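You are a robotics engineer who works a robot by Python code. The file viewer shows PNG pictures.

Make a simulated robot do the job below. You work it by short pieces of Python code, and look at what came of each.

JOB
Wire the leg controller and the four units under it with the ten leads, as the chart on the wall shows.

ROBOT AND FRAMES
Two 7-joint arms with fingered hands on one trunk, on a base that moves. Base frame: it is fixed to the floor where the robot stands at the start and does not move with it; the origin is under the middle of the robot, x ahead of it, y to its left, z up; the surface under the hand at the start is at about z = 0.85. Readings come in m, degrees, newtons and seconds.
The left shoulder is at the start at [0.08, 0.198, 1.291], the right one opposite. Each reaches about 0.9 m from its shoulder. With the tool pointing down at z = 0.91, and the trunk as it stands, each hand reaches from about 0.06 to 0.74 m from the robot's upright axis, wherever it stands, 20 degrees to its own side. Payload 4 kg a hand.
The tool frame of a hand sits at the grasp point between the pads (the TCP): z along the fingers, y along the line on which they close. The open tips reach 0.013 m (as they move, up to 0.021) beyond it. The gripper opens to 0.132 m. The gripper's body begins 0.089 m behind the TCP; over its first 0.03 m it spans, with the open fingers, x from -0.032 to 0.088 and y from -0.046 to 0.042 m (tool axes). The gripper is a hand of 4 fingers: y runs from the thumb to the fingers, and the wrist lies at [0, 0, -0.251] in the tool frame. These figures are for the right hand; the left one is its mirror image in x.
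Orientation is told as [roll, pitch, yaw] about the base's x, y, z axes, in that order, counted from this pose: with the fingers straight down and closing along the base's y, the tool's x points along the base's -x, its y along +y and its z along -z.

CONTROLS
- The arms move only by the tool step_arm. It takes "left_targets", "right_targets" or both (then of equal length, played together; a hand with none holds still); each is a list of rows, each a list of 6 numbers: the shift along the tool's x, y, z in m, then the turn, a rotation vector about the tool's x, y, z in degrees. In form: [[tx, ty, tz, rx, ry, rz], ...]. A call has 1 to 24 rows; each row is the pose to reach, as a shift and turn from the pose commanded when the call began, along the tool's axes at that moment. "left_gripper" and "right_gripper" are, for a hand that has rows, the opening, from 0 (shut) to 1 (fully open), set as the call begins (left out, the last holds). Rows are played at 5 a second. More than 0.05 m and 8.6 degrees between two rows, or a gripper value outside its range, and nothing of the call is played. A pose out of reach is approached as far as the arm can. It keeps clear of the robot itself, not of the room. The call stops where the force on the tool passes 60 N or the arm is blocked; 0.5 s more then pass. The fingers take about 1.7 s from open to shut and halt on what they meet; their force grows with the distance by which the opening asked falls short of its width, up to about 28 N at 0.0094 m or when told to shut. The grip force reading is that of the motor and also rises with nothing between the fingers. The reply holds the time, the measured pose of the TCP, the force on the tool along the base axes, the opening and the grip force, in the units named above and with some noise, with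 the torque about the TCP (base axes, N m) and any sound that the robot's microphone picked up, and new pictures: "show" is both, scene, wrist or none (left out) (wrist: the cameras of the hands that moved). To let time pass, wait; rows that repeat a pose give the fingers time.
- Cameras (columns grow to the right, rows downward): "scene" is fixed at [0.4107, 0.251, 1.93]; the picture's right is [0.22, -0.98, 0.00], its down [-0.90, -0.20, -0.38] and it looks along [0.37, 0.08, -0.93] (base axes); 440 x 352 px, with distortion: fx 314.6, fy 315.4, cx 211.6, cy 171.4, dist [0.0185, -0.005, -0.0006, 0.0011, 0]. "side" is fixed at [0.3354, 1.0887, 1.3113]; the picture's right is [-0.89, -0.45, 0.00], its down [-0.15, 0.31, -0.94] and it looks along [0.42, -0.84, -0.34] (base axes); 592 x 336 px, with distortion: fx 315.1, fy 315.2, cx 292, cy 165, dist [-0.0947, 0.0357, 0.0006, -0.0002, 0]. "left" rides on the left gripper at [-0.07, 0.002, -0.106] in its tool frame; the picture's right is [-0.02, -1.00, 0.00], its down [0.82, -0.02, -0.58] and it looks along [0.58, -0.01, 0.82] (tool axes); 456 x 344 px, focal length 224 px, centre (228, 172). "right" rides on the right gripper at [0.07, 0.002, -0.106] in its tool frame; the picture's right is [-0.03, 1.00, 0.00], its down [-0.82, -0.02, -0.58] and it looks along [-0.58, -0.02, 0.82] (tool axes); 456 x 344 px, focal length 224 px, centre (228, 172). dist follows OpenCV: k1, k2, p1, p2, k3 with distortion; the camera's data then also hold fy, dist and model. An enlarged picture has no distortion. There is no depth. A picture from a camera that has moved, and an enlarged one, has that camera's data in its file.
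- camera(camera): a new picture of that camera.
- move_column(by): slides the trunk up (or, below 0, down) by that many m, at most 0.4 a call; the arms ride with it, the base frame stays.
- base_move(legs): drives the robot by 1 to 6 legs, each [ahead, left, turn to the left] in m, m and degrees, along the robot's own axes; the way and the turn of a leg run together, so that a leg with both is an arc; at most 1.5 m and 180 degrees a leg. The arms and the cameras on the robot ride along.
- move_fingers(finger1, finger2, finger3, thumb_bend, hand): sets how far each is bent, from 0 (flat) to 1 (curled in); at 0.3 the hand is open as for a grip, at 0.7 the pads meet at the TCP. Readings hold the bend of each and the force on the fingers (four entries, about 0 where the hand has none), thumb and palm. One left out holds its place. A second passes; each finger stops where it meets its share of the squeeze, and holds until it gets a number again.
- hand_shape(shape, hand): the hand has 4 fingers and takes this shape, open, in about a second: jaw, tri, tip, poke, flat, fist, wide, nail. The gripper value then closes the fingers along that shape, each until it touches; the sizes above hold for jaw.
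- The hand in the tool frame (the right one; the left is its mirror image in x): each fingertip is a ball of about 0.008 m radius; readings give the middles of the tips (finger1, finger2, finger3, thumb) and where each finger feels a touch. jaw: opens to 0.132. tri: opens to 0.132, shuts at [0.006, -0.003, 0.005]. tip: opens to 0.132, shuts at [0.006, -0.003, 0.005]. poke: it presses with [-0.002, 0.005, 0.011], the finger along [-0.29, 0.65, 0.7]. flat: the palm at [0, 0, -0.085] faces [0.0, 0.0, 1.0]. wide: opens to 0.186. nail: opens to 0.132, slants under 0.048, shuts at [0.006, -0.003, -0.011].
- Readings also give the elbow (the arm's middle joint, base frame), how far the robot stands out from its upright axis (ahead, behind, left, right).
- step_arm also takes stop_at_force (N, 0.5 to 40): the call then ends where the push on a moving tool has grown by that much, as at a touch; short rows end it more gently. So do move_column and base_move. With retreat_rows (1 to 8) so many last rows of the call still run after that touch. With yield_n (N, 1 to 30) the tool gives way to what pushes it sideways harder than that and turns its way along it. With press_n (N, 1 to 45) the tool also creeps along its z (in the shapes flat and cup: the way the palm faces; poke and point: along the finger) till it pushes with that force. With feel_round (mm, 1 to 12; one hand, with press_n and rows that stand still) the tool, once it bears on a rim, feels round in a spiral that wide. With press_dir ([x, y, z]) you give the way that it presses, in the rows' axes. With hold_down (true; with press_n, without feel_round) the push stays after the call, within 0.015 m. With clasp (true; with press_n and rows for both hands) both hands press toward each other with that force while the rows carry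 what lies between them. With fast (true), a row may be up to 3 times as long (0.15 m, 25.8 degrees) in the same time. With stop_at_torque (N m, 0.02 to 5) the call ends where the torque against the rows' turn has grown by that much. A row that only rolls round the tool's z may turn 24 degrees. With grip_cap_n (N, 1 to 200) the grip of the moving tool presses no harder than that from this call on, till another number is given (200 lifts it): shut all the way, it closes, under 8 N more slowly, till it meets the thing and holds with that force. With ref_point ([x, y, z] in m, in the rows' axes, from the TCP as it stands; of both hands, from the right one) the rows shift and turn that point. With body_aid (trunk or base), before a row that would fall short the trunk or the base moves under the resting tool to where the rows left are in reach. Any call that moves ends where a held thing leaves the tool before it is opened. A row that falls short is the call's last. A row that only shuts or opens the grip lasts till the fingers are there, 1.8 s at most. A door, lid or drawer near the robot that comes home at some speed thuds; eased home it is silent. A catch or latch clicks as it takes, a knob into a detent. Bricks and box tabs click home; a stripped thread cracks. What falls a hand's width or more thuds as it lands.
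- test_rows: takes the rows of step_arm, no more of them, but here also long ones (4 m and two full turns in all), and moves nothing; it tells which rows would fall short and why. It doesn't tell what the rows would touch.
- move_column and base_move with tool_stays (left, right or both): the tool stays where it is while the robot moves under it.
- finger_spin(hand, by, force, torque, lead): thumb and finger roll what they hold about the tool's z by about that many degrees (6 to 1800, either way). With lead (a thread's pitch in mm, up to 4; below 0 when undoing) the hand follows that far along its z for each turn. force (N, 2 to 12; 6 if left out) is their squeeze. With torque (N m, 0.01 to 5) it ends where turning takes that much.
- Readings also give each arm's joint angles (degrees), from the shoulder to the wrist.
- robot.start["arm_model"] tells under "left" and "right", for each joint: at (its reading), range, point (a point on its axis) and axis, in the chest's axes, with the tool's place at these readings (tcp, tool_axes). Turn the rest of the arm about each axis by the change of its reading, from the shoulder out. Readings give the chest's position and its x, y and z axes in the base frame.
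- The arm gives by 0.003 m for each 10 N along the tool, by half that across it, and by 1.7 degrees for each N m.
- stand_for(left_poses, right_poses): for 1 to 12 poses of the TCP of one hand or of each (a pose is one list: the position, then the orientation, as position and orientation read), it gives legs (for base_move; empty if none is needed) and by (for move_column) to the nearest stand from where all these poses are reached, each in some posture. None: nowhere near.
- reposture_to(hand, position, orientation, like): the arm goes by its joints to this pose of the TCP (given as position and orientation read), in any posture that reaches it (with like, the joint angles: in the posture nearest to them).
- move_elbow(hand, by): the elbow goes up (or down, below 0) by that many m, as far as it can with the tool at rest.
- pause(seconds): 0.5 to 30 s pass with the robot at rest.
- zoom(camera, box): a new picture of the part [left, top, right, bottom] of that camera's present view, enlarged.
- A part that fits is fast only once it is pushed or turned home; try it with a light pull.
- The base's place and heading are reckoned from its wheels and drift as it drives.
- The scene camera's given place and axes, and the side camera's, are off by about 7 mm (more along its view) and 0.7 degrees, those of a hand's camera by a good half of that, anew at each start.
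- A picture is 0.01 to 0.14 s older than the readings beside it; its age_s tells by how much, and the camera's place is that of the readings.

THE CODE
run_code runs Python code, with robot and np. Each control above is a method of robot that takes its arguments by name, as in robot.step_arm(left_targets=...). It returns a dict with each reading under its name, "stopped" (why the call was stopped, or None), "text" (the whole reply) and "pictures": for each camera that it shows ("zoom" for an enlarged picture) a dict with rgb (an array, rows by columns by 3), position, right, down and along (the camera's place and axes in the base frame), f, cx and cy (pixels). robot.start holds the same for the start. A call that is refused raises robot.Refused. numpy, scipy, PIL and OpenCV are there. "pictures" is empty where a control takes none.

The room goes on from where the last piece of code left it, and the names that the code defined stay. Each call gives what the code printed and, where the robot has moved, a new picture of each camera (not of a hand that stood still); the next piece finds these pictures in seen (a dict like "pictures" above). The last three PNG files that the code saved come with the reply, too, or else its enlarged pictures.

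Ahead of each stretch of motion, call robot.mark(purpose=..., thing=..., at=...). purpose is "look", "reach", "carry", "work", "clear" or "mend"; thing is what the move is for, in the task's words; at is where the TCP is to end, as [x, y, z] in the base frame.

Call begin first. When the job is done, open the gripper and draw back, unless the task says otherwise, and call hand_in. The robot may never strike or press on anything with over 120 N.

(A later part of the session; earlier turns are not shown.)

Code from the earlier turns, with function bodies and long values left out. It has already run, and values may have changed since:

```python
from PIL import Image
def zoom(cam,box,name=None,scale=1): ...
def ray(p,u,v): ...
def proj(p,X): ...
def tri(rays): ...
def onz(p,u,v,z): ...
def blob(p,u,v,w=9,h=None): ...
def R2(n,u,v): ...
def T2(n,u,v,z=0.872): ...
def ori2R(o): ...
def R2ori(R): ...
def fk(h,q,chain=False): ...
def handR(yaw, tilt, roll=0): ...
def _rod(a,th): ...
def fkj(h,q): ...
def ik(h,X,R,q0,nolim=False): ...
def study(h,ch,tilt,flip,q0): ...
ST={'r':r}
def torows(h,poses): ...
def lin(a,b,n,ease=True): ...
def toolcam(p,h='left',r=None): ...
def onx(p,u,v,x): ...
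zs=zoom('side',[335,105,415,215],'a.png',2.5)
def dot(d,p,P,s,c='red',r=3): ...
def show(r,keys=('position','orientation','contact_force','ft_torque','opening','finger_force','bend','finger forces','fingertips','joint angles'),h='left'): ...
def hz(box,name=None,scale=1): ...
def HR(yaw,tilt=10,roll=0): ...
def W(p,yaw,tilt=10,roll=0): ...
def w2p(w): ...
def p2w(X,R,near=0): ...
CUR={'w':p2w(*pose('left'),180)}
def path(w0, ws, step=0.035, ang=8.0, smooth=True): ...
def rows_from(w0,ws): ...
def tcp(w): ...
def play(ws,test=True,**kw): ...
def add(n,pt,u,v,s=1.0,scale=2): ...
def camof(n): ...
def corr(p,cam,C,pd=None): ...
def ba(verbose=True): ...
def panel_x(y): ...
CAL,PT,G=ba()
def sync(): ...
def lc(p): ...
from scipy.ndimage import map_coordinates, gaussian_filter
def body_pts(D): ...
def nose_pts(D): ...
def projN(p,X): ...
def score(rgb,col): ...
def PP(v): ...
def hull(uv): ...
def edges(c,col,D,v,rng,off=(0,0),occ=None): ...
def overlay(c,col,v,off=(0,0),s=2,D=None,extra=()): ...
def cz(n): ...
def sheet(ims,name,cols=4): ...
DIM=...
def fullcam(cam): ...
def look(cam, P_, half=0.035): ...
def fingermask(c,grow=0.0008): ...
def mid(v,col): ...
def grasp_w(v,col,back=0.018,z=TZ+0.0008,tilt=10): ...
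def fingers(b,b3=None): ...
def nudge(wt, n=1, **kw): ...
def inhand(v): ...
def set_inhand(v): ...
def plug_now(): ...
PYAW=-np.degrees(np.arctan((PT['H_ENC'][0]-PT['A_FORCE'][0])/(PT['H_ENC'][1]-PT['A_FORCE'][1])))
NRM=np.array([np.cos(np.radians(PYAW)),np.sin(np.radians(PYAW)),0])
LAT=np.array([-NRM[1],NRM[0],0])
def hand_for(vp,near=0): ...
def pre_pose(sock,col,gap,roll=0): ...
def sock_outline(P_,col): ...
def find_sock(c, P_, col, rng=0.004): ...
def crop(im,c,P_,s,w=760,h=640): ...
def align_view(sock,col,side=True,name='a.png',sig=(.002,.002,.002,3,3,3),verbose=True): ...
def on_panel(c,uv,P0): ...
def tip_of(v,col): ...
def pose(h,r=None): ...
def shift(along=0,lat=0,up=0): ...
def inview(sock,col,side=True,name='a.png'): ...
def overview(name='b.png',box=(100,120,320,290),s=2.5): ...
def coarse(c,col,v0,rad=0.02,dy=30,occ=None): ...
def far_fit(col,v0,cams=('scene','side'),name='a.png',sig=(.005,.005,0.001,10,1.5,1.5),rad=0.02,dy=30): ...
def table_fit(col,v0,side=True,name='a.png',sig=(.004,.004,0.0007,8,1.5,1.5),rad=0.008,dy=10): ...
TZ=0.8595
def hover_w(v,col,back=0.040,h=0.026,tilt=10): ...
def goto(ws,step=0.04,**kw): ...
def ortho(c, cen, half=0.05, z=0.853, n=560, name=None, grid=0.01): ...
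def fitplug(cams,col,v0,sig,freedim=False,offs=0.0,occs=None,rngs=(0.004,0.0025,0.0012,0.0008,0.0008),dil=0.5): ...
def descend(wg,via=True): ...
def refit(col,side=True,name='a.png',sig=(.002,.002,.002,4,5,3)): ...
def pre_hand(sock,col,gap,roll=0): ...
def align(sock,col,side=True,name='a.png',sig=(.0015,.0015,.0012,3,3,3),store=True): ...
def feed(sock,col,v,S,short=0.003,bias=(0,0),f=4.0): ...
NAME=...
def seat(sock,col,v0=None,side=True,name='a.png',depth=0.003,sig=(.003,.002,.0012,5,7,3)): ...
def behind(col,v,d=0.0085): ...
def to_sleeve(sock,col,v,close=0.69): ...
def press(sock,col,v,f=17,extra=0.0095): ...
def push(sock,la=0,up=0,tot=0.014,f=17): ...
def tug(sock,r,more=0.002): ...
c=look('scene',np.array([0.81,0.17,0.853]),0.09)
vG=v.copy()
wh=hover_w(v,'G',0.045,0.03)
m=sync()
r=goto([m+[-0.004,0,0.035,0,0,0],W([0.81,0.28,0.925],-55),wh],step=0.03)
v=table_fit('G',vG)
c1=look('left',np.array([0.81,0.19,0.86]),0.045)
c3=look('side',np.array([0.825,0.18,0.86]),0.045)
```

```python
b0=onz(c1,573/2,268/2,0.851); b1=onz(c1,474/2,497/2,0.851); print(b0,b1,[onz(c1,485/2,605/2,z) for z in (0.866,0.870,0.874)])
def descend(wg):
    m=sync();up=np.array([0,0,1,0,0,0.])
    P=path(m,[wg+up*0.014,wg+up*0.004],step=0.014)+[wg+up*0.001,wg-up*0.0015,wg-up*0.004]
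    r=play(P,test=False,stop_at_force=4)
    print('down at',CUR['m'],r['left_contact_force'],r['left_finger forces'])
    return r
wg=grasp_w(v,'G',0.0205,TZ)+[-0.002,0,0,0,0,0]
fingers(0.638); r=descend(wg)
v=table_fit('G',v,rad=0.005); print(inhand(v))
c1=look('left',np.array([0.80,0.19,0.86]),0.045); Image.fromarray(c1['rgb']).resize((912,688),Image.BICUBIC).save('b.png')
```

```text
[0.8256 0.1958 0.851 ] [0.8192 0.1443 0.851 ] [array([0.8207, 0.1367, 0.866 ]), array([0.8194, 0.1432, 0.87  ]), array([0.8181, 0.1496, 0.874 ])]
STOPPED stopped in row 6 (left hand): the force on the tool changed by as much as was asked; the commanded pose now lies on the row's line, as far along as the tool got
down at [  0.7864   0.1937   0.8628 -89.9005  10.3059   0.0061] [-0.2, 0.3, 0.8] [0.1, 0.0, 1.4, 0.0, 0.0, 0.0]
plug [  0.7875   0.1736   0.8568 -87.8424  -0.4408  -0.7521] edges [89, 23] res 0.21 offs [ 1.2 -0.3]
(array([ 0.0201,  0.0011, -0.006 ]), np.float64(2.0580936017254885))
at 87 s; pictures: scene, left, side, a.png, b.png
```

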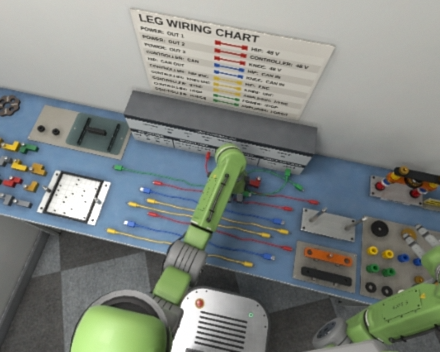

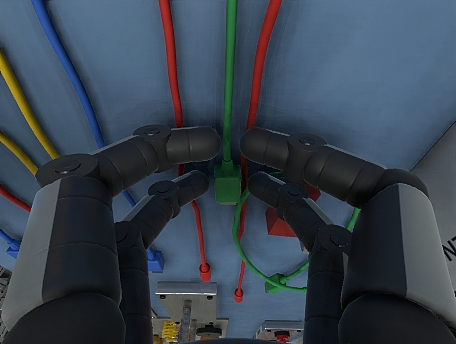

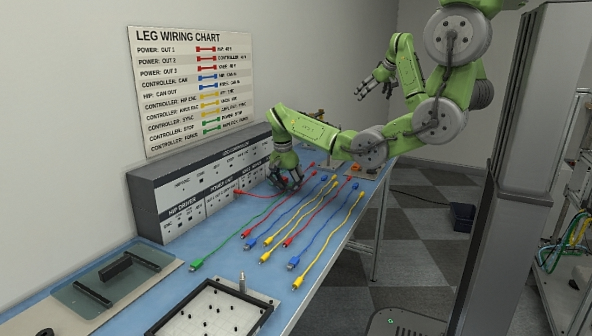

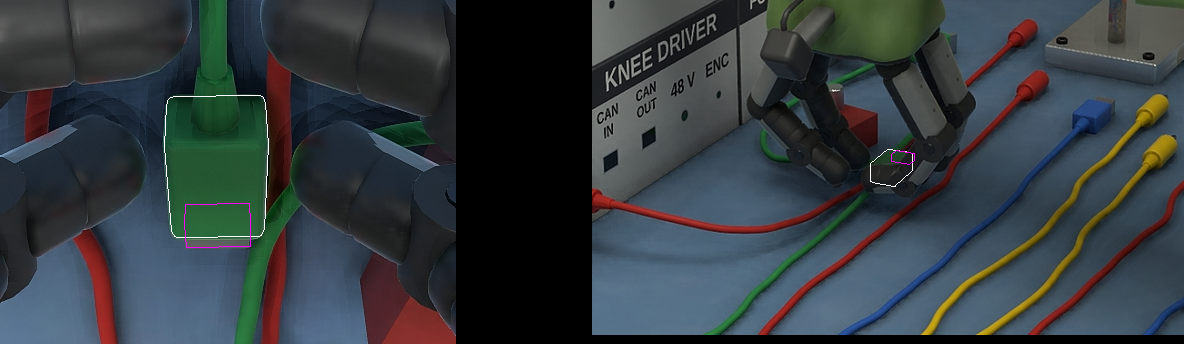

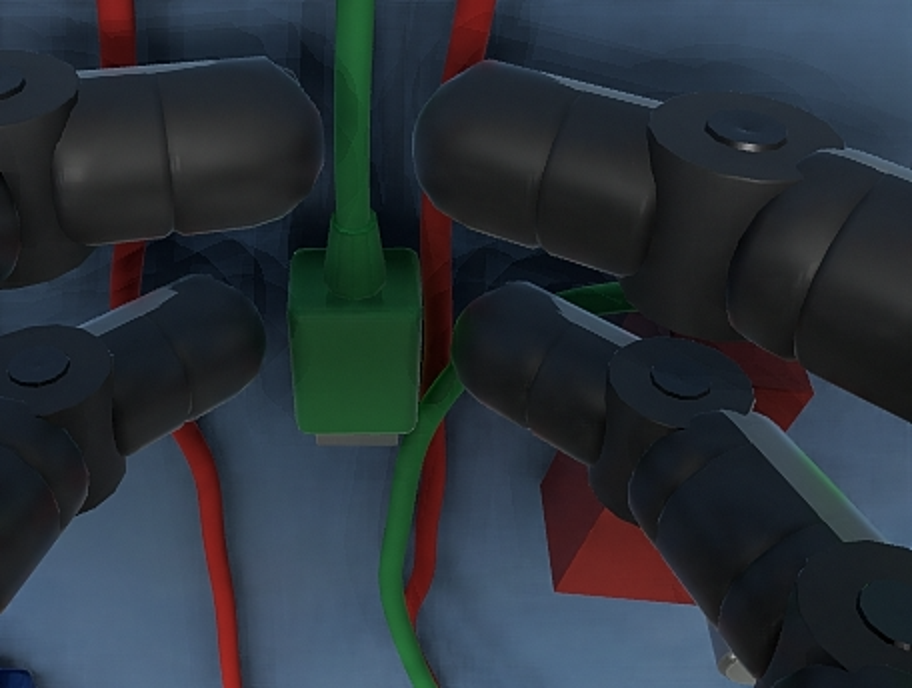

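```python
print(ST['r']['left_touch'],ST['r']['left_fingertips'])
X,R=pose('left')
t=ST['r']['left_touch']; print(type(t))
print(X+R@np.array(ST['r']['left_fingertips'][2]))
print([l for l in ST['r']['text'].split('\n') if 'touch' in l])
print(onz(c1,541/2,487/2,0.851),onz(c1,555/2,591/2,0.870))
```

```text
[None, None, [0.0167, -0.0395, -0.0017], None] [[-0.0179, 0.0118, -0.0112], [0.018, 0.0198, 0.0047], [0.0178, -0.0196, 0.0053], [-0.0181, -0.012, -0.0109]]
<class 'list'>
[0.806  0.1939 0.8625]
['left_touch: [-, -, [0.0167, -0.0395, -0.0017], -]']
[0.8189 0.144  0.851 ] [0.8189 0.1439 0.87  ]
at 87 s; pictures: none, as the robot has not moved
```

```python
m=sync()
r=play([m+[-0.0045,0,-0.0003,1.5,0,0],m+[-0.005,0,-0.002,2,0,0],m+[-0.005,0,-0.004,2,0,0]],test=False,stop_at_force=4); show(r,('contact_force','finger forces')); print(CUR['m'],r.get('left_touch'))
v=table_fit('G',v,rad=0.005); print(inhand(v))
```

```text
t 87.6 stopped: None
   contact_force [0.0, -0.6, 2.1]
   finger forces [0.0, 1.1, 0.5, 0.0, 0.0, 0.1]
[  0.7809   0.1933   0.8589 -87.8168  10.2513   0.1188] [None, [0.015, 0.0177, 0.0129], [0.0144, -0.019, 0.0135], None]
plug [  0.7851   0.1748   0.857  -88.3768  -0.2667   0.0286] edges [82, 51] res 0.28 offs [ 1.1 -1.5]
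(array([ 0.0186,  0.0036, -0.002 ]), np.float64(-0.5599510224239452))
at 88 s; pictures: scene, left, side, a.png
```

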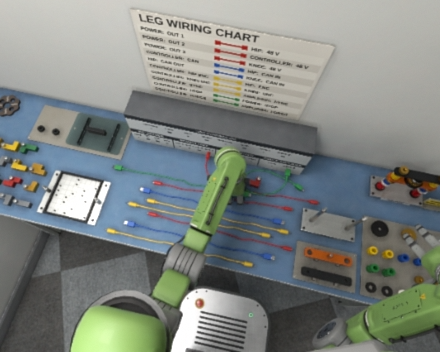

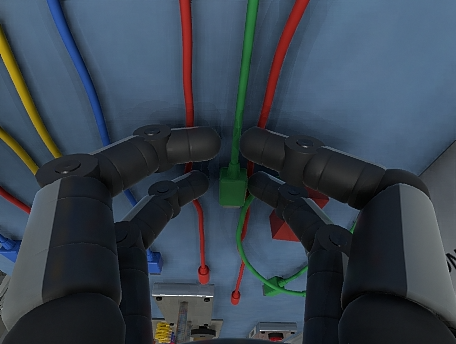

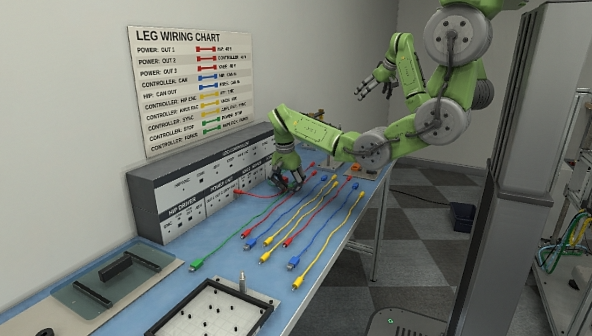

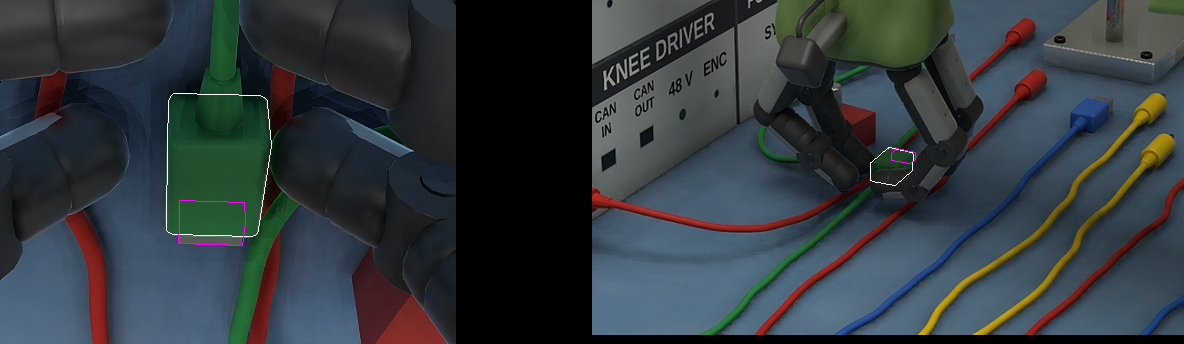

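```python
def pinch(col,v,b=0.715,name='b.png'):
    r=fingers(b); print('pinch',r['left_finger forces'],r['left_fingertips'][1:3],r['left_contact_force'])
    m=p2w(*pose('left'),v[3]);ft=r['left_fingertips'];X,R=pose('left');mid_=m[:3]+R[:,1]*(ft[1][1]+ft[2][1])/2
    a=np.radians(v[3]);n=np.array([-np.sin(a),np.cos(a),0]);v=v.copy();v[:3]+=n*((mid_-v[:3])@n)
    v=table_fit(col,v,rad=0,name=name,sig=(.002,.002,0.001,5,3,3)); print('inhand',inhand(v)); set_inhand(v); return v
v=pinch('G',v)
robot.mark(purpose='carry',thing='green lead to POWER: STOP',at=[0.855,0.382,0.886])
m=CUR['w'].copy(); r=play([m+[-0.002,0.002,0.012,0,0,0],m+[-0.004,0.008,0.035,3,0,0]],test=False); show(r,('finger forces','fingertips'))
v=refit('G')
```

```text
pinch [0.0, 2.6, 8.6, 0.0, 0.1, 0.0] [[0.0179, 0.016, 0.0076], [0.0176, -0.0137, 0.0078]] [2.5, 0.3, 6.1]
plug [  0.7828   0.1739   0.8574 -88.5149   0.5921  -1.1574] edges [69, 26] res 0.28 offs [ 0.2 -0.3]
inhand (array([ 0.02  , -0.0008, -0.0055]), np.float64(-0.8472374276844903))
t 89.6 stopped: None
   finger forces [0.0, 3.3, 3.3, 0.1, 0.1, 0.1]
   fingertips [[-0.0179, 0.0118, -0.0112], [0.0179, 0.016, 0.0076], [0.0181, -0.0134, 0.0089], [-0.0181, -0.012, -0.0109]]
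plug [  0.7761   0.1796   0.8887 -85.2278   2.0817  -3.5413] moved in hand [-0.1 -0.8 -0.3] [ 0.1  1.8 -2.1] [63, 30] 0.24 [ 0.44 -0.56] inhand (array([ 0.0207, -0.001 , -0.0059]), np.float64(-0.7799578727284029))
at 90 s; pictures: scene, left, side, b.png, a.png
```

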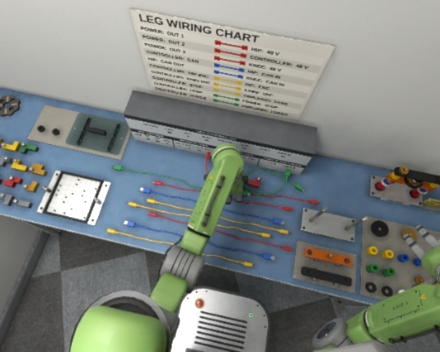

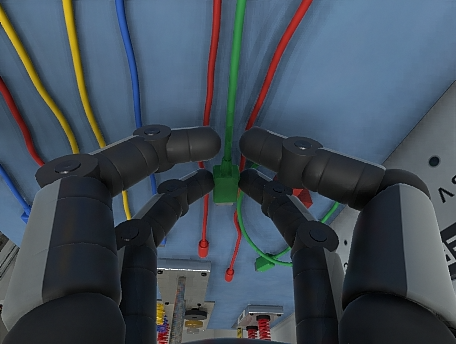

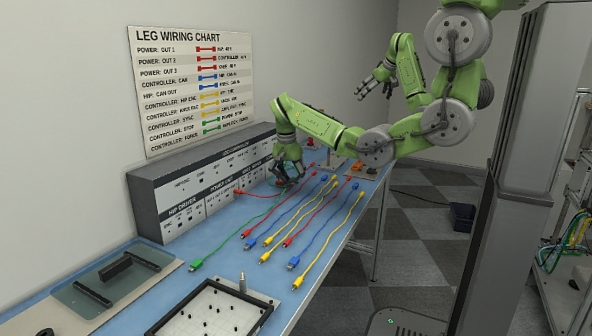

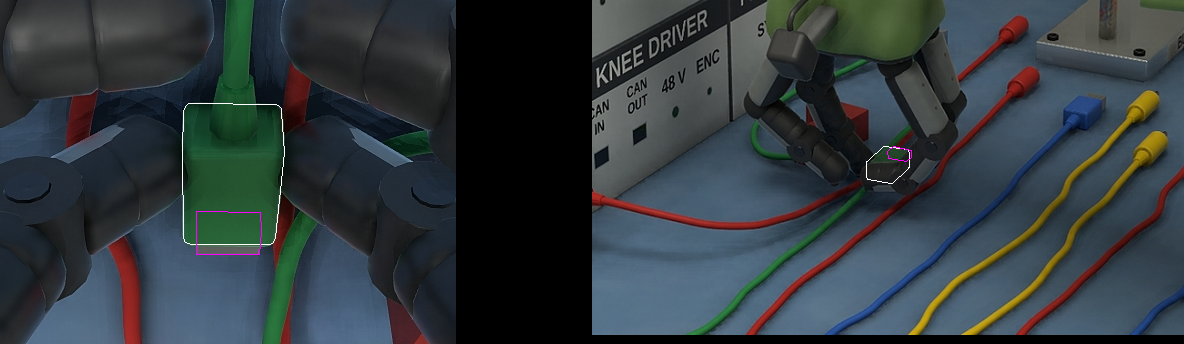

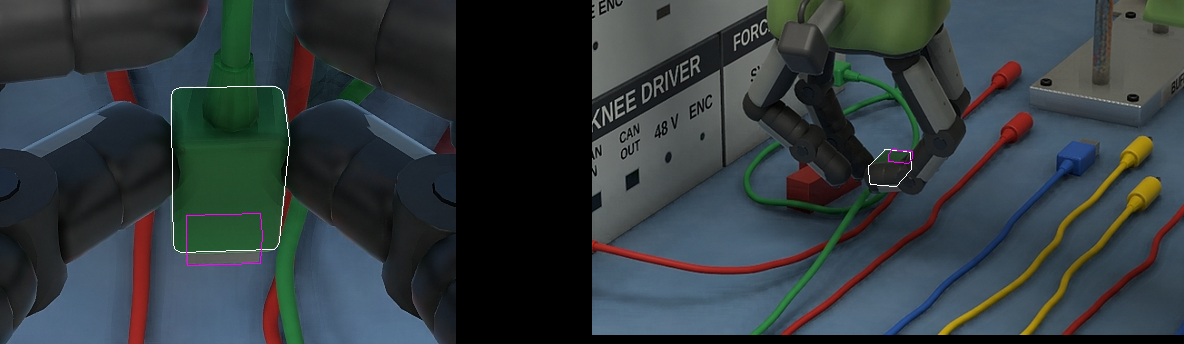

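```python
r=fingers(0.715); print(r['left_finger forces'],r['left_fingertips'][1:3])
v=refit('G',name='b.png')
wt=pre_hand('P_STOP','G',0.007); print(wt)
sync(); robot.mark(purpose='carry',thing='green lead to POWER: STOP',at=tcp(wt))
r=goto([W([0.785,0.27,0.905],-70),W([0.83,0.375,0.905],-12),wt+shift(-0.010,0,0.001),wt],step=0.025); print(CUR['m'])
v,S=align('P_STOP','G')
```

```text
[0.0, 5.2, 5.3, 0.0, 0.0, 0.1] [[0.018, 0.0133, 0.0064], [0.0183, -0.0155, 0.0079]]
plug [  0.7791   0.1794   0.8893 -85.2343   3.838   -3.4239] moved in hand [ 2.9 -0.1  0.7] [0.  1.8 0.2] [62, 27] 0.21 [ 0.2  -0.35] inhand (array([ 0.0211,  0.0019, -0.0052]), np.float64(-0.7594177909585937))
[ 0.8715  0.3808  0.8876 -0.1505  6.3707  3.6331]
[ 0.8746  0.38    0.8874 -0.2229  6.2856  3.549 ]
socket seen-minus-map mm [-0.  -1.2  1.9] area 1.15 | plug [ 0.8955  0.3821  0.8806 -0.7976 -0.6591  0.4953] moved in hand [ 0.1 -0.1 -0.3] [ 0.2 -0.6  0.6] [65, 26] 0.17 side off [1.1 1.8]
tip from socket mm: along -3.7 lateral 0.4 up -2.6
at 94 s; pictures: scene, left, side, b.png, a.png
```

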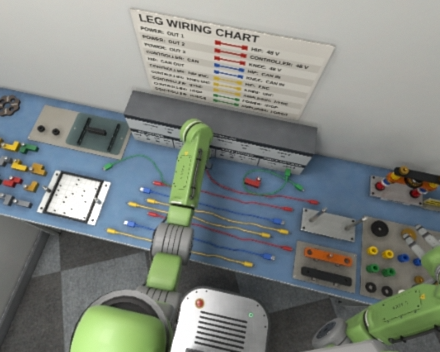

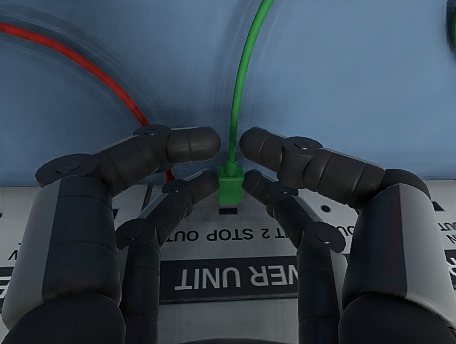

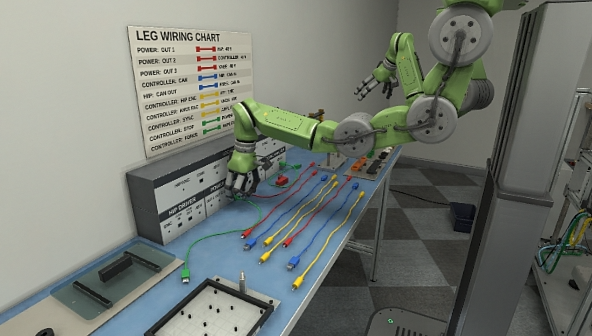

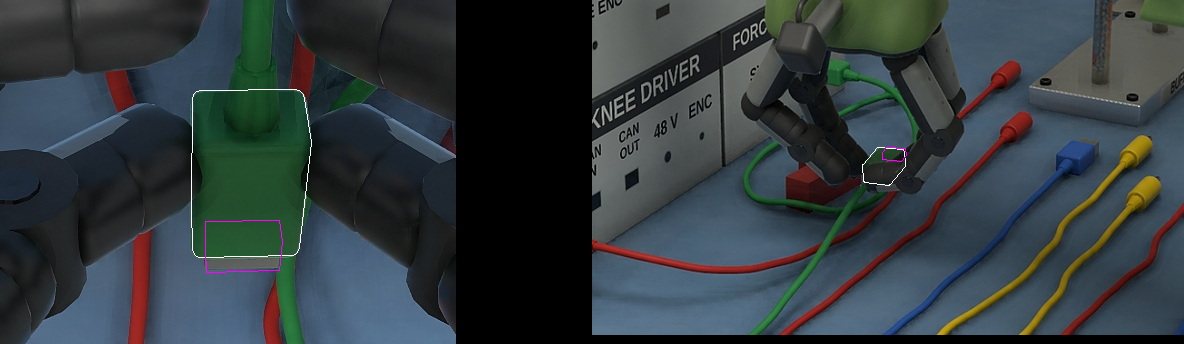

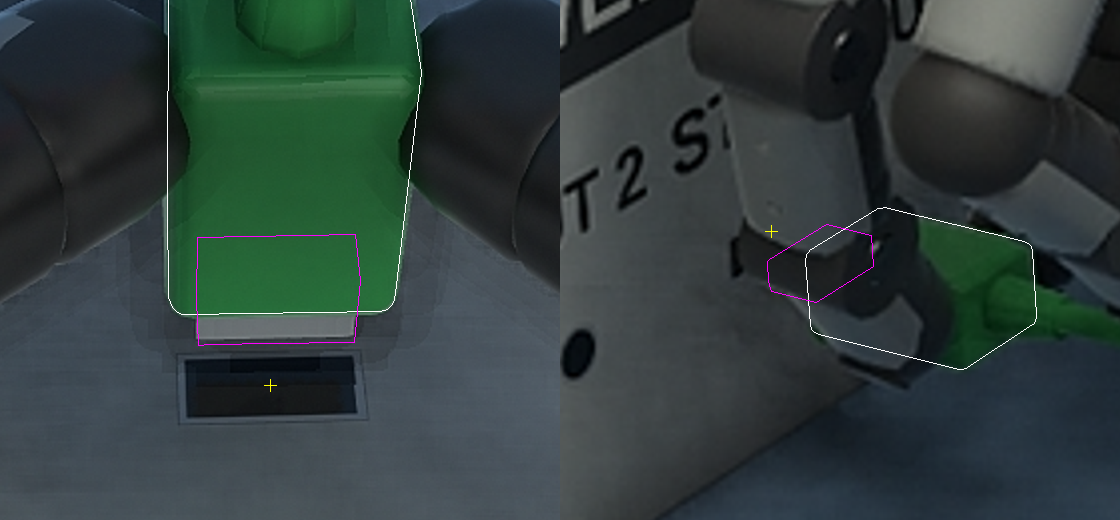

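```python
def panel_pt(y,z): return np.array([panel_x(y),y,z])
def vprofile(c,y0,y1,z0,z1,dz=0.0001,ny=41,q=50):
    zs=np.arange(z0,z1,dz);ys=np.linspace(y0,y1,ny);Y,Zz=np.meshgrid(ys,zs)
    uv=projN(c,np.c_[panel_x(Y.ravel()),Y.ravel(),Zz.ravel()]);g=c['rgb'].astype(float).mean(2)
    pr=map_coordinates(g,[uv[:,1],uv[:,0]],order=1,cval=np.nan).reshape(Y.shape)
    return zs,np.nanpercentile(pr,q,axis=1)
def edge_z(c,y0,y1,zg,sign,rng=0.005):
    zs,pr=vprofile(c,y0,y1,zg-rng-0.002,zg+rng+0.002)
    if np.isnan(pr).any(): return None
    d=gaussian_filter(pr,3,order=1)*sign;k=20+np.argmax(d[20:-20]);a,b=max(k-8,0),k+9;w=np.clip(d[a:b]-0.3*d[k],0,None)
    return float((w*zs[a:b]).sum()/w.sum()),float(d[k])
import matplotlib; matplotlib.use('Agg'); import matplotlib.pyplot as plt
fig,ax=plt.subplots(figsize=(12,5))
for n,y in (('d1',0.56),('d2',0.41),('d3',0.11),('s1',0.56)):
    zs,pr=vprofile(cz(n),y-0.04,y+0.04,0.845,1.04); ax.plot(zs,pr,label=n)
cA=look('left',panel_pt(0.382,0.915),0.055); zs,pr=vprofile(cA,0.37,0.394,0.87,0.96); ax.plot(zs,pr,'k',label='hand'); ax.legend(); ax.set_xticks(np.arange(0.85,1.04,0.01)); ax.grid(); fig.savefig('a.png')
```

```text
Traceback (most recent call last):
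  File "code71", line 13, in <module>
    import matplotlib; matplotlib.use('Agg'); import matplotlib.pyplot as plt
    ^^^^^^^^^^^^^^^^^
ModuleNotFoundError: No module named 'matplotlib'
at 94 s; pictures: none, as the robot has not moved
```

```python
def all_edges(c,y0,y1,z0,z1):
    zs,pr=vprofile(c,y0,y1,z0,z1);ok=~np.isnan(pr);zs,pr=zs[ok],pr[ok];d=gaussian_filter(pr,4,order=1);out=[]
    for k in range(10,len(d)-10):
        if abs(d[k])==np.abs(d[k-10:k+11]).max() and abs(d[k])>0.5: out.append((round(float(zs[k]),4),round(float(d[k]),1)))
    return out
for n,y in (('d1',0.56),('d2',0.41),('d2',0.25),('d3',0.09),('s1',0.56),('s2',0.3)): print(n,all_edges(cz(n),y-0.04,y+0.04,0.845,1.04))
cA=look('left',panel_pt(0.382,0.915),0.055); print('hand',all_edges(cA,0.37,0.394,0.87,0.96))
for n in ('h3','h6'): print(n,all_edges(cz(n),0.485,0.497,0.87,1.04))
Image.fromarray(cA['rgb']).save('a.png')
```

```text
numpy/lib/_nanfunctions_impl.py:1617: RuntimeWarning: All-NaN slice encountered
  return fnb._ureduce(a,
d1 [(0.8505, -2.1), (0.852, 3.8), (0.9175, -9.5), (0.9232, 2.4), (0.9253, -2.2), (0.9274, 5.4), (0.9295, -5.3), (0.9328, 9.6), (0.9345, -10.8), (0.9394, 1.7), (0.942, 7.7), (0.9905, -2.7), (0.9917, 2.6), (1.0076, -10.2)]
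d2 [(0.8521, 3.0), (0.8972, -4.0), (0.8983, 4.0), (0.9046, 6.7), (0.9175, -8.9), (0.9254, -5.3), (0.9281, 6.9), (0.9296, -4.3), (0.9326, 8.0), (0.9393, 1.7), (0.942, 7.4), (1.0076, -9.6), (1.0304, 3.3)]
d2 [(0.8508, -1.5), (0.8523, 2.4), (0.9176, -8.1), (0.9235, 7.1), (0.9251, -7.4), (0.9284, 3.7), (0.9298, -4.5), (0.9328, 8.7), (0.9346, -8.8), (0.9394, 1.7), (0.9421, 6.7), (0.9937, -6.8), (0.995, 7.1)]
d3 [(0.8508, -1.3), (0.8523, 2.1), (0.8969, -1.6), (0.8985, 1.3), (0.9002, -1.6), (0.9015, 1.7), (0.9033, -3.7), (0.9047, 3.6), (0.9175, -6.9), (0.9239, 5.1), (0.9278, 1.6), (0.9295, -2.2), (0.9338, -5.7), (0.9393, 1.5), (0.942, 5.7), (0.9934, -1.2), (1.0075, -7.8), (1.0287, 0.6), (1.0306, 3.9)]
s1 [(0.8533, 0.8), (0.9183, -4.2), (0.9241, 2.4), (0.9286, 3.7), (0.9303, -2.9), (0.9331, 3.5), (0.9357, -4.8), (0.9424, 3.0), (0.9925, -0.7), (0.9958, 0.9), (1.0083, -5.0), (1.0326, 3.0), (1.0348, -0.8)]
s2 [(0.8532, 0.6), (0.9181, -4.0), (0.9423, 2.7), (0.9877, -1.2), (0.9895, 1.6), (0.9938, -1.9), (0.9951, 2.3), (1.0081, -4.9), (1.0146, 5.4), (1.0162, -4.2), (1.0203, -2.4), (1.0223, 4.8), (1.0244, -5.9), (1.0323, 2.9), (1.0346, -0.8)]
hand [(0.8756, 1.3), (0.8781, -1.3), (0.8802, -3.9), (0.8858, 4.6), (0.9, 3.6), (0.9025, 1.2), (0.9053, -6.1), (0.9067, 6.4), (0.9191, -5.8), (0.9269, -3.3), (0.9407, 1.9), (0.9434, 4.0)]
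h3 [(0.8759, -3.0), (0.9101, 3.0), (0.9174, -5.9), (0.9394, 1.2), (0.9418, 4.1), (0.9668, -4.5), (0.9759, 4.7), (0.987, -5.2), (0.9894, 3.6), (0.9935, -4.6), (0.995, 6.1)]
h6 [(0.8818, 1.1), (0.8937, 1.1), (0.9171, -6.8)]
at 94 s; pictures: a.png
```

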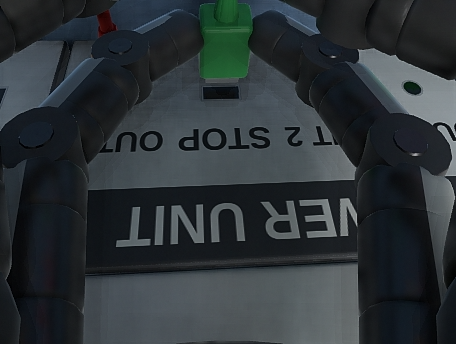

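```python
import warnings; warnings.filterwarnings('ignore')
LINES=[(0.9175,-1),(0.9420,1),(1.0076,-1)]
def selfloc(sock,col,use_sock=True,verbose=True):
    """error e of the hand camera's reported place (reported = true + e), from the panel"""
    Ps=PT[sock];f0=fullcam('left');o=f0['position'];A=[];b=[];out=[]
    yc=o[1]+(Ps[0]-o[0])*np.tan(np.radians(p2w(*pose('left'))[3]))
    for z,sg in LINES:
        P_=panel_pt(yc,z);uv=proj(f0,P_)
        if not(205<uv[1]<332) and not (Ps[2]>0.95 and 170<uv[1]<332 and z>0.95): continue
        c=look('left',P_,0.025);e=edge_z(c,yc-0.010,yc+0.010,z,sg)
        if e is None or e[1]<1.5: continue
        t=(o[2]-z)/(P_[0]-o[0]);A.append([t/0.1,1/0.1]);b.append((e[0]-z)*1e3/0.1);out.append(round((e[0]-z)*1e3,2))
    ey=0;ar=None
    if use_sock:
        c=look('left',Ps,0.025);f=find_sock(c,Ps,col)
        if f and f[1]>0.75:
            S=on_panel(c,f[0],Ps);t=(o[2]-Ps[2])/(Ps[0]-o[0]);A.append([t/0.12,1/0.12]);b.append((S[2]-Ps[2])*1e3/0.12);ey=(S-Ps)@LAT;out.append(('sock',round((S[2]-Ps[2])*1e3,2)))
        ar=f and round(f[1],2)
    A+=[[1/1.0,0],[0,1/1.0]];b+=[0,0]
    ex,ez=np.linalg.lstsq(np.array(A),np.array(b),rcond=None)[0]*1e-3
    e=NRM*ex+LAT*ey+np.array([0,0,ez])
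    if verbose: print('selfloc',out,'area',ar,'e mm',(e*1e3).round(1))
    return e
def shifted(c,e): c=dict(c);c['position']=c['position']-e;return c
def fm(c,e,hand):
    return fingermask(c) if hand else fingermask(shifted(c,-e))
def align(sock,col,side=True,name='a.png',sig=(.001,.0015,.0008,3,3,3)):
    e=selfloc(sock,col);v=plug_now();Ps=PT[sock];cen=(v[:3]+Ps)/2-NRM*0.004;sig=np.array(sig,float)
    if not DIM[col]['box']: sig[5]=0.01
    c0=look('left',cen,0.026);occ=[fingermask(c0)];cs=[shifted(c0,e)]
    if side: cs.append(look('side',cen,0.03));occ.append(fm(cs[1],e,False))
    v[:3]-=e
    x,ne,me=fitplug(cs,col,v,sig,False,[0.01,1.0][:len(cs)],occs=occ)
    set_inhand(x[:6]+np.r_[e,0,0,0]);d=tip_of(x[:6],col)-Ps
    print('angles',x[3:6].round(1),'moved in hand',((x[:3]-v[:3])*1e3).round(1),(x[3:6]-v[3:]).round(1),ne,round(me,2),'side off',x[11:].round(1))
    print('TIP from socket mm: along %.1f lateral %.1f up %.1f'%(d@NRM*1e3,d@LAT*1e3,d[2]*1e3))
    sheet([crop(overlay(c,col,x[:6],x[9+2*i:11+2*i],s=[2,4][i],extra=[(Ps,'yellow')]),c,v[:3],[2,4][i],520,480) for i,c in enumerate(cs)],name)
    return x[:6],Ps
v,S=align('P_STOP','G')
```

```text
selfloc [1.71, 1.42, ('sock', np.float64(1.93))] area 1.14 e mm [ 1.  -1.2  1.1]
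angles [-0.8 -0.8  0.6] moved in hand [-0.4 -0.   0.4] [ 0.  -0.2  0.1] [66, 26] 0.18 side off [ 0.1 -0.6]
TIP from socket mm: along -5.2 lateral 0.3 up -1.4
at 94 s; pictures: a.png
```

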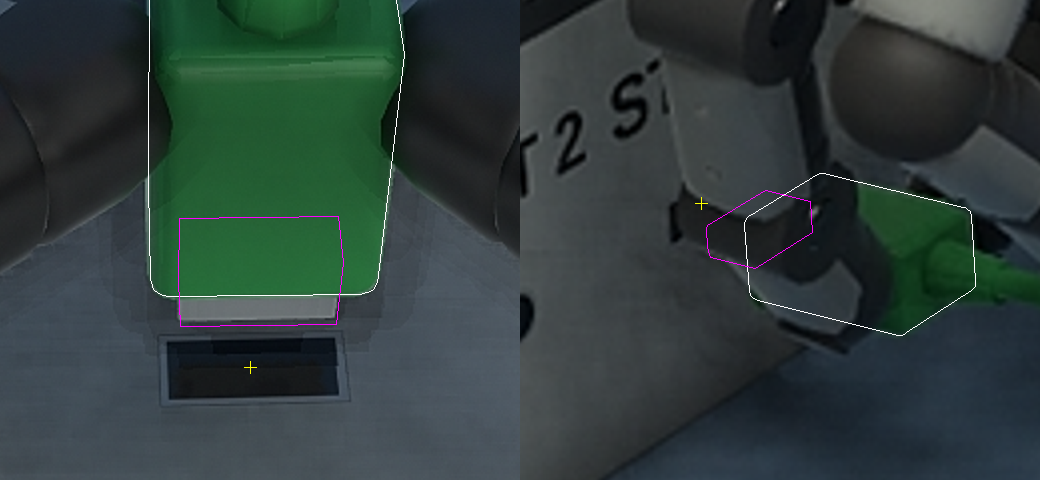

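```python
def seat(sock,col,v0=None,side=True,name='a.png',depth=0.003,sig=(.003,.002,.0006,5,7,3),e=None):
    e=selfloc(sock,col,False,False) if e is None else e
    v=np.r_[PT[sock]-NRM*depth,PYAW,0,0] if v0 is None else np.array(v0);sig=np.array(sig,float)
    if not DIM[col]['box']: sig[5]=0.01
    cen=v[:3]-NRM*0.01;c0=look('left',cen,0.03);occ=[fingermask(c0)];cs=[shifted(c0,e)]
    if side: cs.append(look('side',cen,0.03));occ.append(fm(cs[1],e,False))
    x,ne,me=fitplug(cs,col,v,sig,False,[0.01,1.2][:len(cs)],occs=occ)
    d=x[:3]-PT[sock];CUR['e']=e
    print('FRONT from socket mm: along %.1f lateral %.1f up %.1f'%(d@NRM*1e3,d@LAT*1e3,d[2]*1e3),x[3:6].round(1),ne,round(me,2),'e',(e*1e3).round(1))
    sheet([crop(overlay(c,col,x[:6],x[9+2*i:11+2*i],s=[2,4][i]),c,cen,[2,4][i],520,480) for i,c in enumerate(cs)],name)
    return x[:6]
def fed(sock,col,side=True):
    e=selfloc(sock,col,False,False);v=plug_now();v[:3]-=e
    return seat(sock,col,v,side,sig=(.002,.002,.0008,4,5,3),e=e)
r=feed('P_STOP','G',v,S,short=0.003,bias=(0.0007,0.0002),f=3.5)
v=fed('P_STOP','G')
```

```text
STOPPED stopped in row 4 (left hand): the force on the tool changed by as much as was asked; the commanded pose now lies on the row's line, as far along as the tool got
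t 95.2 stopped: stopped in row 4 (left hand): the force on the tool changed by as much as was asked; the commanded pose now lies on the row's line, as far along as the tool got
   contact_force [-0.8, -0.3, -0.5]
   finger forces [0.0, 5.7, 5.3, 0.0, 0.0, 0.1]
  >> stopped in row 4 (left hand): the force on the tool changed by as much as was asked; the commanded pose now lies on the row's line, as far along as the tool got
moved [6.3 1.3 0.4] asked [10.5  0.2  1.6]
FRONT from socket mm: along -6.9 lateral 0.3 up 0.8 [-1.1  1.4  1.1] [65, 26] 0.15 e [ 0.9 -0.  -0.1]
at 95 s; pictures: scene, left, side, a.png
```

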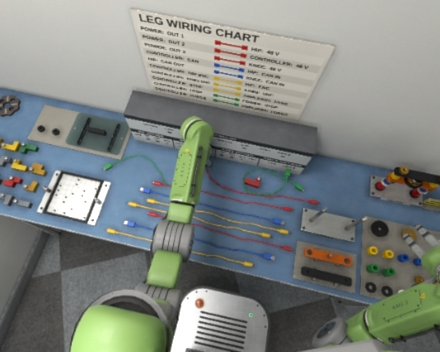

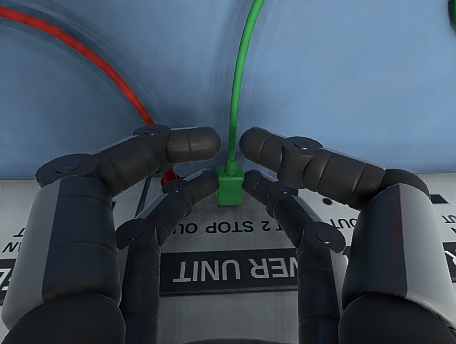

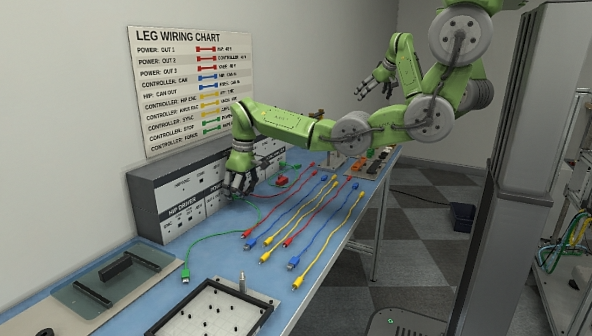

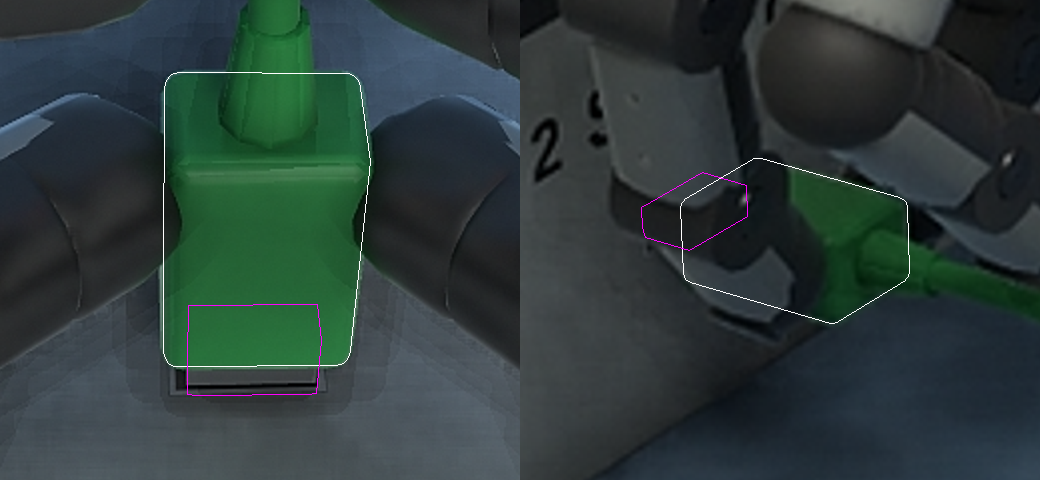

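```python
m=CUR['w'].copy()
r=play([m+shift(0.0025,-0.0003,0),m+shift(0.005,-0.0003,0)],test=False,stop_at_force=8); show(r,('contact_force','finger forces')); print(((CUR['m']-m)[:3]*1e3).round(1))
v=fed('P_STOP','G')
```

```text
t 96.0 stopped: None
   contact_force [-4.5, -0.3, 1.0]
   finger forces [0.0, 4.9, 4.4, 0.0, 0.0, 0.0]
[4.8 0.8 0.1]
FRONT from socket mm: along -6.4 lateral 0.4 up 1.3 [-2.  -1.5  0.8] [60, 31] 0.23 e [ 1.2 -0.  -0.6]
at 96 s; pictures: scene, left, side, a.png
```

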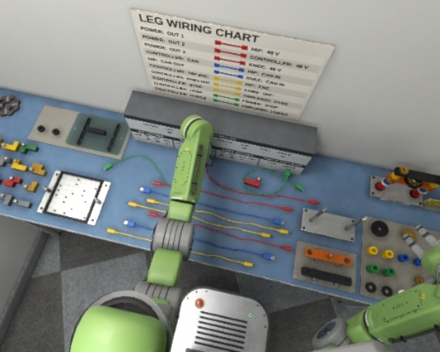

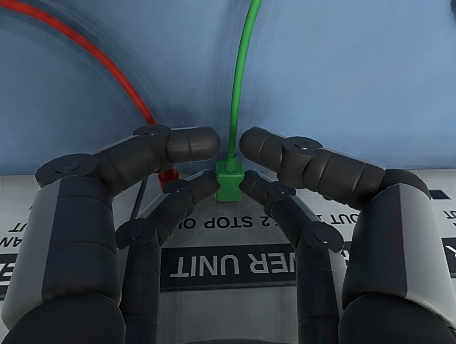

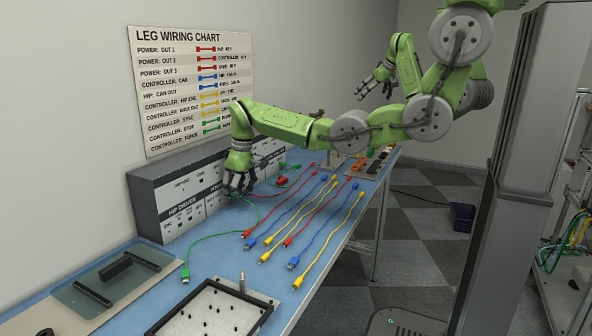

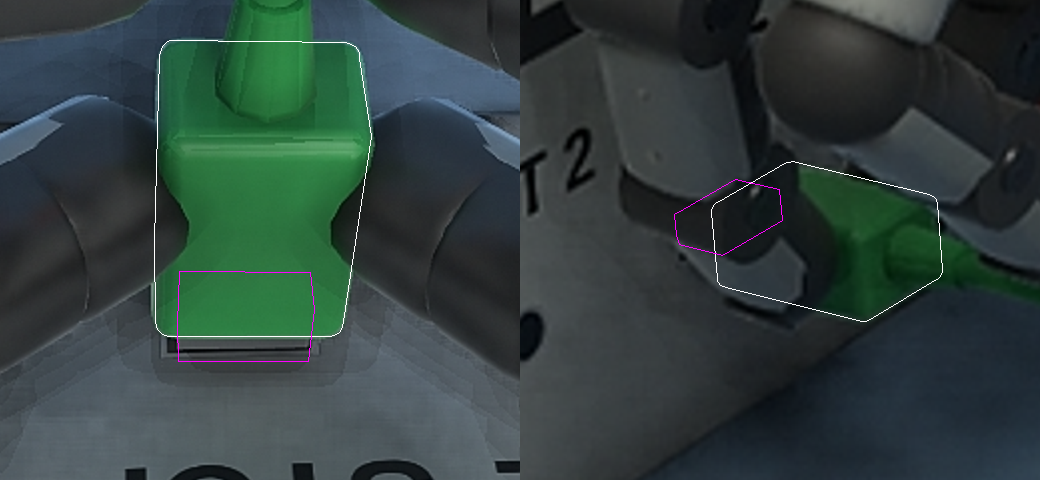

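```python
r=fingers(0.735); show(r,('contact_force','finger forces','fingertips'))
m=CUR['w'].copy()
r=play([m+shift(0.003,0,-0.0005)],test=False); show(r,('contact_force','finger forces','fingertips')); print(((CUR['m']-m)[:3]*1e3).round(1))
v=seat('P_STOP','G',np.r_[PT['P_STOP']-NRM*0.005,-1,0,0.5])
```

```text
t 96.9 stopped: None
   contact_force [-2.2, 0.2, -0.2]
   finger forces [0.1, 7.1, 7.0, 0.1, 0.0, 0.0]
   fingertips [[-0.0179, 0.0118, -0.0112], [0.0172, 0.0125, 0.0061], [0.0178, -0.0126, 0.0056], [-0.0181, -0.012, -0.0109]]
t 97.4 stopped: None
   contact_force [-6.9, -0.2, 1.1]
   finger forces [0.0, 7.3, 7.3, 0.1, 0.1, 0.0]
   fingertips [[-0.0179, 0.0118, -0.0112], [0.0173, 0.0118, 0.0053], [0.0178, -0.0126, 0.0056], [-0.0181, -0.012, -0.0109]]
[0.1 1.2 0.1]
FRONT from socket mm: along -5.6 lateral 0.6 up 1.0 [-1.  -5.2  0.1] [55, 29] 0.2 e [ 0.8 -0.  -1. ]
at 97 s; pictures: scene, side, a.png
```

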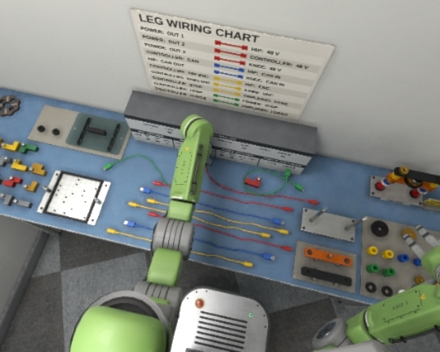

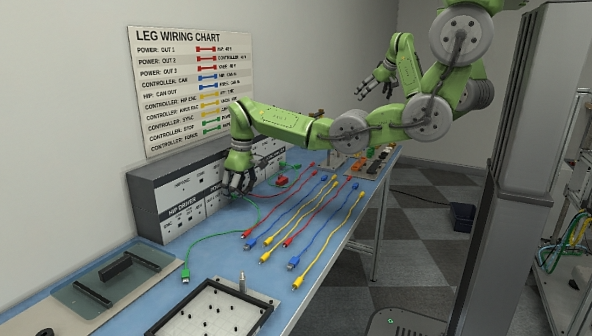

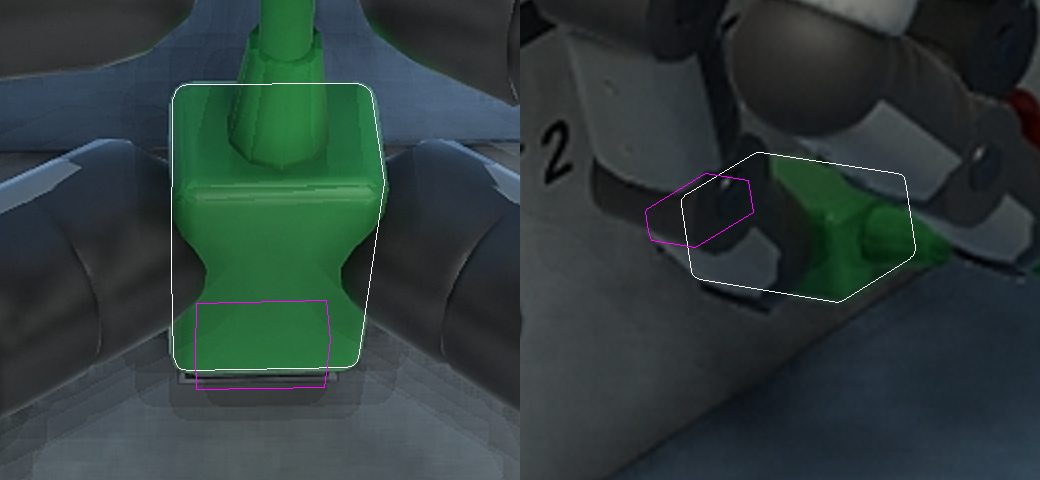

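```python
robot.mark(purpose='work',thing='press plug home in POWER: STOP',at=[0.853,0.382,0.884])
r=fingers(0.64); show(r,('contact_force','finger forces'))
v=seat('P_STOP','G',v)
```

```text
t 98.4 stopped: None
   contact_force [0.1, 0.1, 0.1]
   finger forces [0.1, 0.1, 0.1, 0.0, 0.0, 0.0]
FRONT from socket mm: along -6.4 lateral 1.5 up 1.7 [-0.6 -4.1  0.1] [90, 41] 0.18 e [ 1.7 -0.  -0.7]
at 98 s; pictures: scene, side, a.png
```

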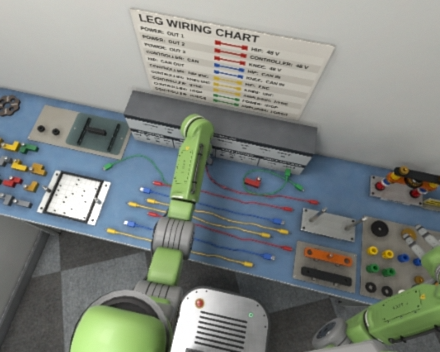

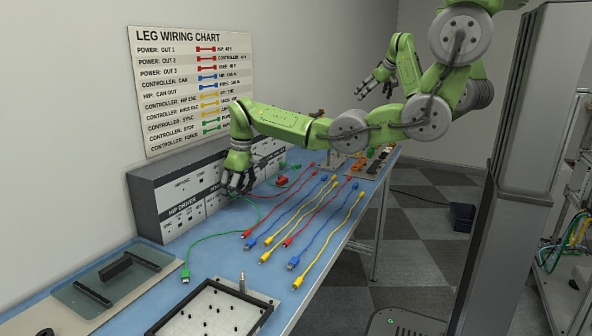

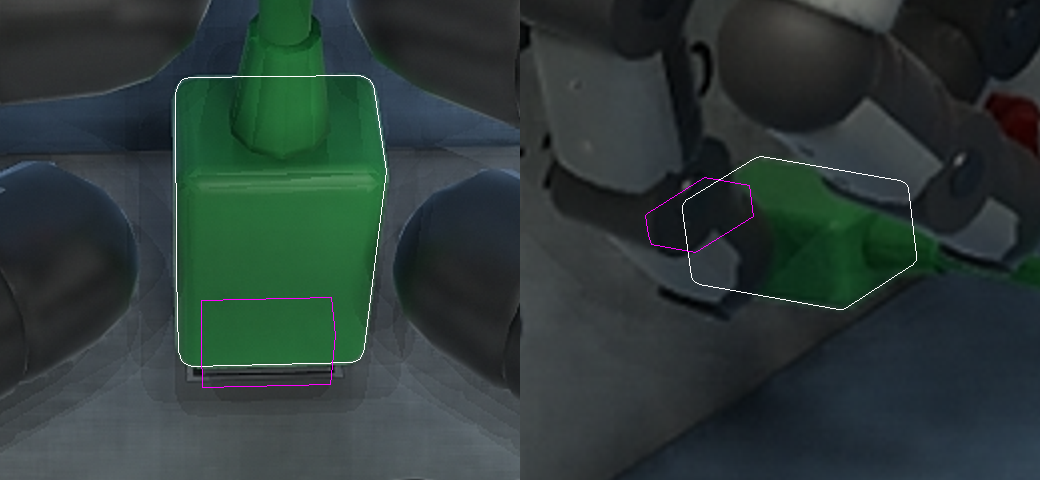

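```python
def sleeve_press(sock,col,v,b=0.735,f=19,extra=0.010,look_between=False):
    e=CUR['e'];m=sync();X,R=PP(v);bp=behind(col,v,0.0078)
    gap=(PT[sock]-X)@NRM;mouth=X+R[:,0]*gap
    wt=m.copy();wt[:3]=bp+e+[0,0,-0.0012]
    robot.mark(purpose='work',thing='press plug home in '+NAME[sock],at=tcp(wt+shift(gap)))
    r=play([m+(wt-m)*0.5,wt],test=False)
    r=fingers(b); print('sleeve',r['left_finger forces'],r['left_contact_force'],r['left_fingertips'][1:3])
    if look_between: seat(sock,col,v,name='c.png')
    d=mouth-bp;la=d@LAT;up=d[2]
    if min(r['left_finger forces'][1:3])<3: print('weak hold on sleeve'); return r
    return push(sock,la,up,gap+0.001+extra,f)
r=sleeve_press('P_STOP','G',v,look_between=True)
v=seat('P_STOP','G',depth=0.0005)
```

```text
sleeve [0.0, 7.5, 4.9, 0.0, 0.0, 0.0] [-3.4, -0.4, 0.3] [[0.0178, 0.0084, 0.004], [0.0174, -0.0067, 0.0028]]
FRONT from socket mm: along -6.1 lateral 0.6 up 1.9 [-2.2 -5.6  0.1] [60, 28] 0.17 e [ 0.9 -0.   0. ]
STOPPED stopped in row 6 (left hand): the force on the tool changed by as much as was asked; the commanded pose now lies on the row's line, as far along as the tool got
t 102.3 stopped: stopped in row 6 (left hand): the force on the tool changed by as much as was asked; the commanded pose now lies on the row's line, as far along as the tool got
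   contact_force [-7.2, 0.7, 1.7]
   finger forces [0.0, 10.3, 10.8, 0.1, 0.1, 0.0]
   fingertips [[-0.0179, 0.0118, -0.0112], [0.0178, 0.0084, 0.004], [0.0181, -0.0066, 0.0028], [-0.0181, -0.012, -0.0109]]
  >> heard: snap
  >> stopped in row 6 (left hand): the force on the tool changed by as much as was asked; the commanded pose now lies on the row's line, as far along as the tool got
moved [ 7.  -1.2 -8.4] asked [17.4 -0.  -2.8]
FRONT from socket mm: along -0.1 lateral 0.1 up 0.0 [0.1 0.  1.5] [70, 17] 0.12 e [ 1.3 -0.  -0.6]
at 102 s; pictures: scene, left, side, c.png, a.png
```

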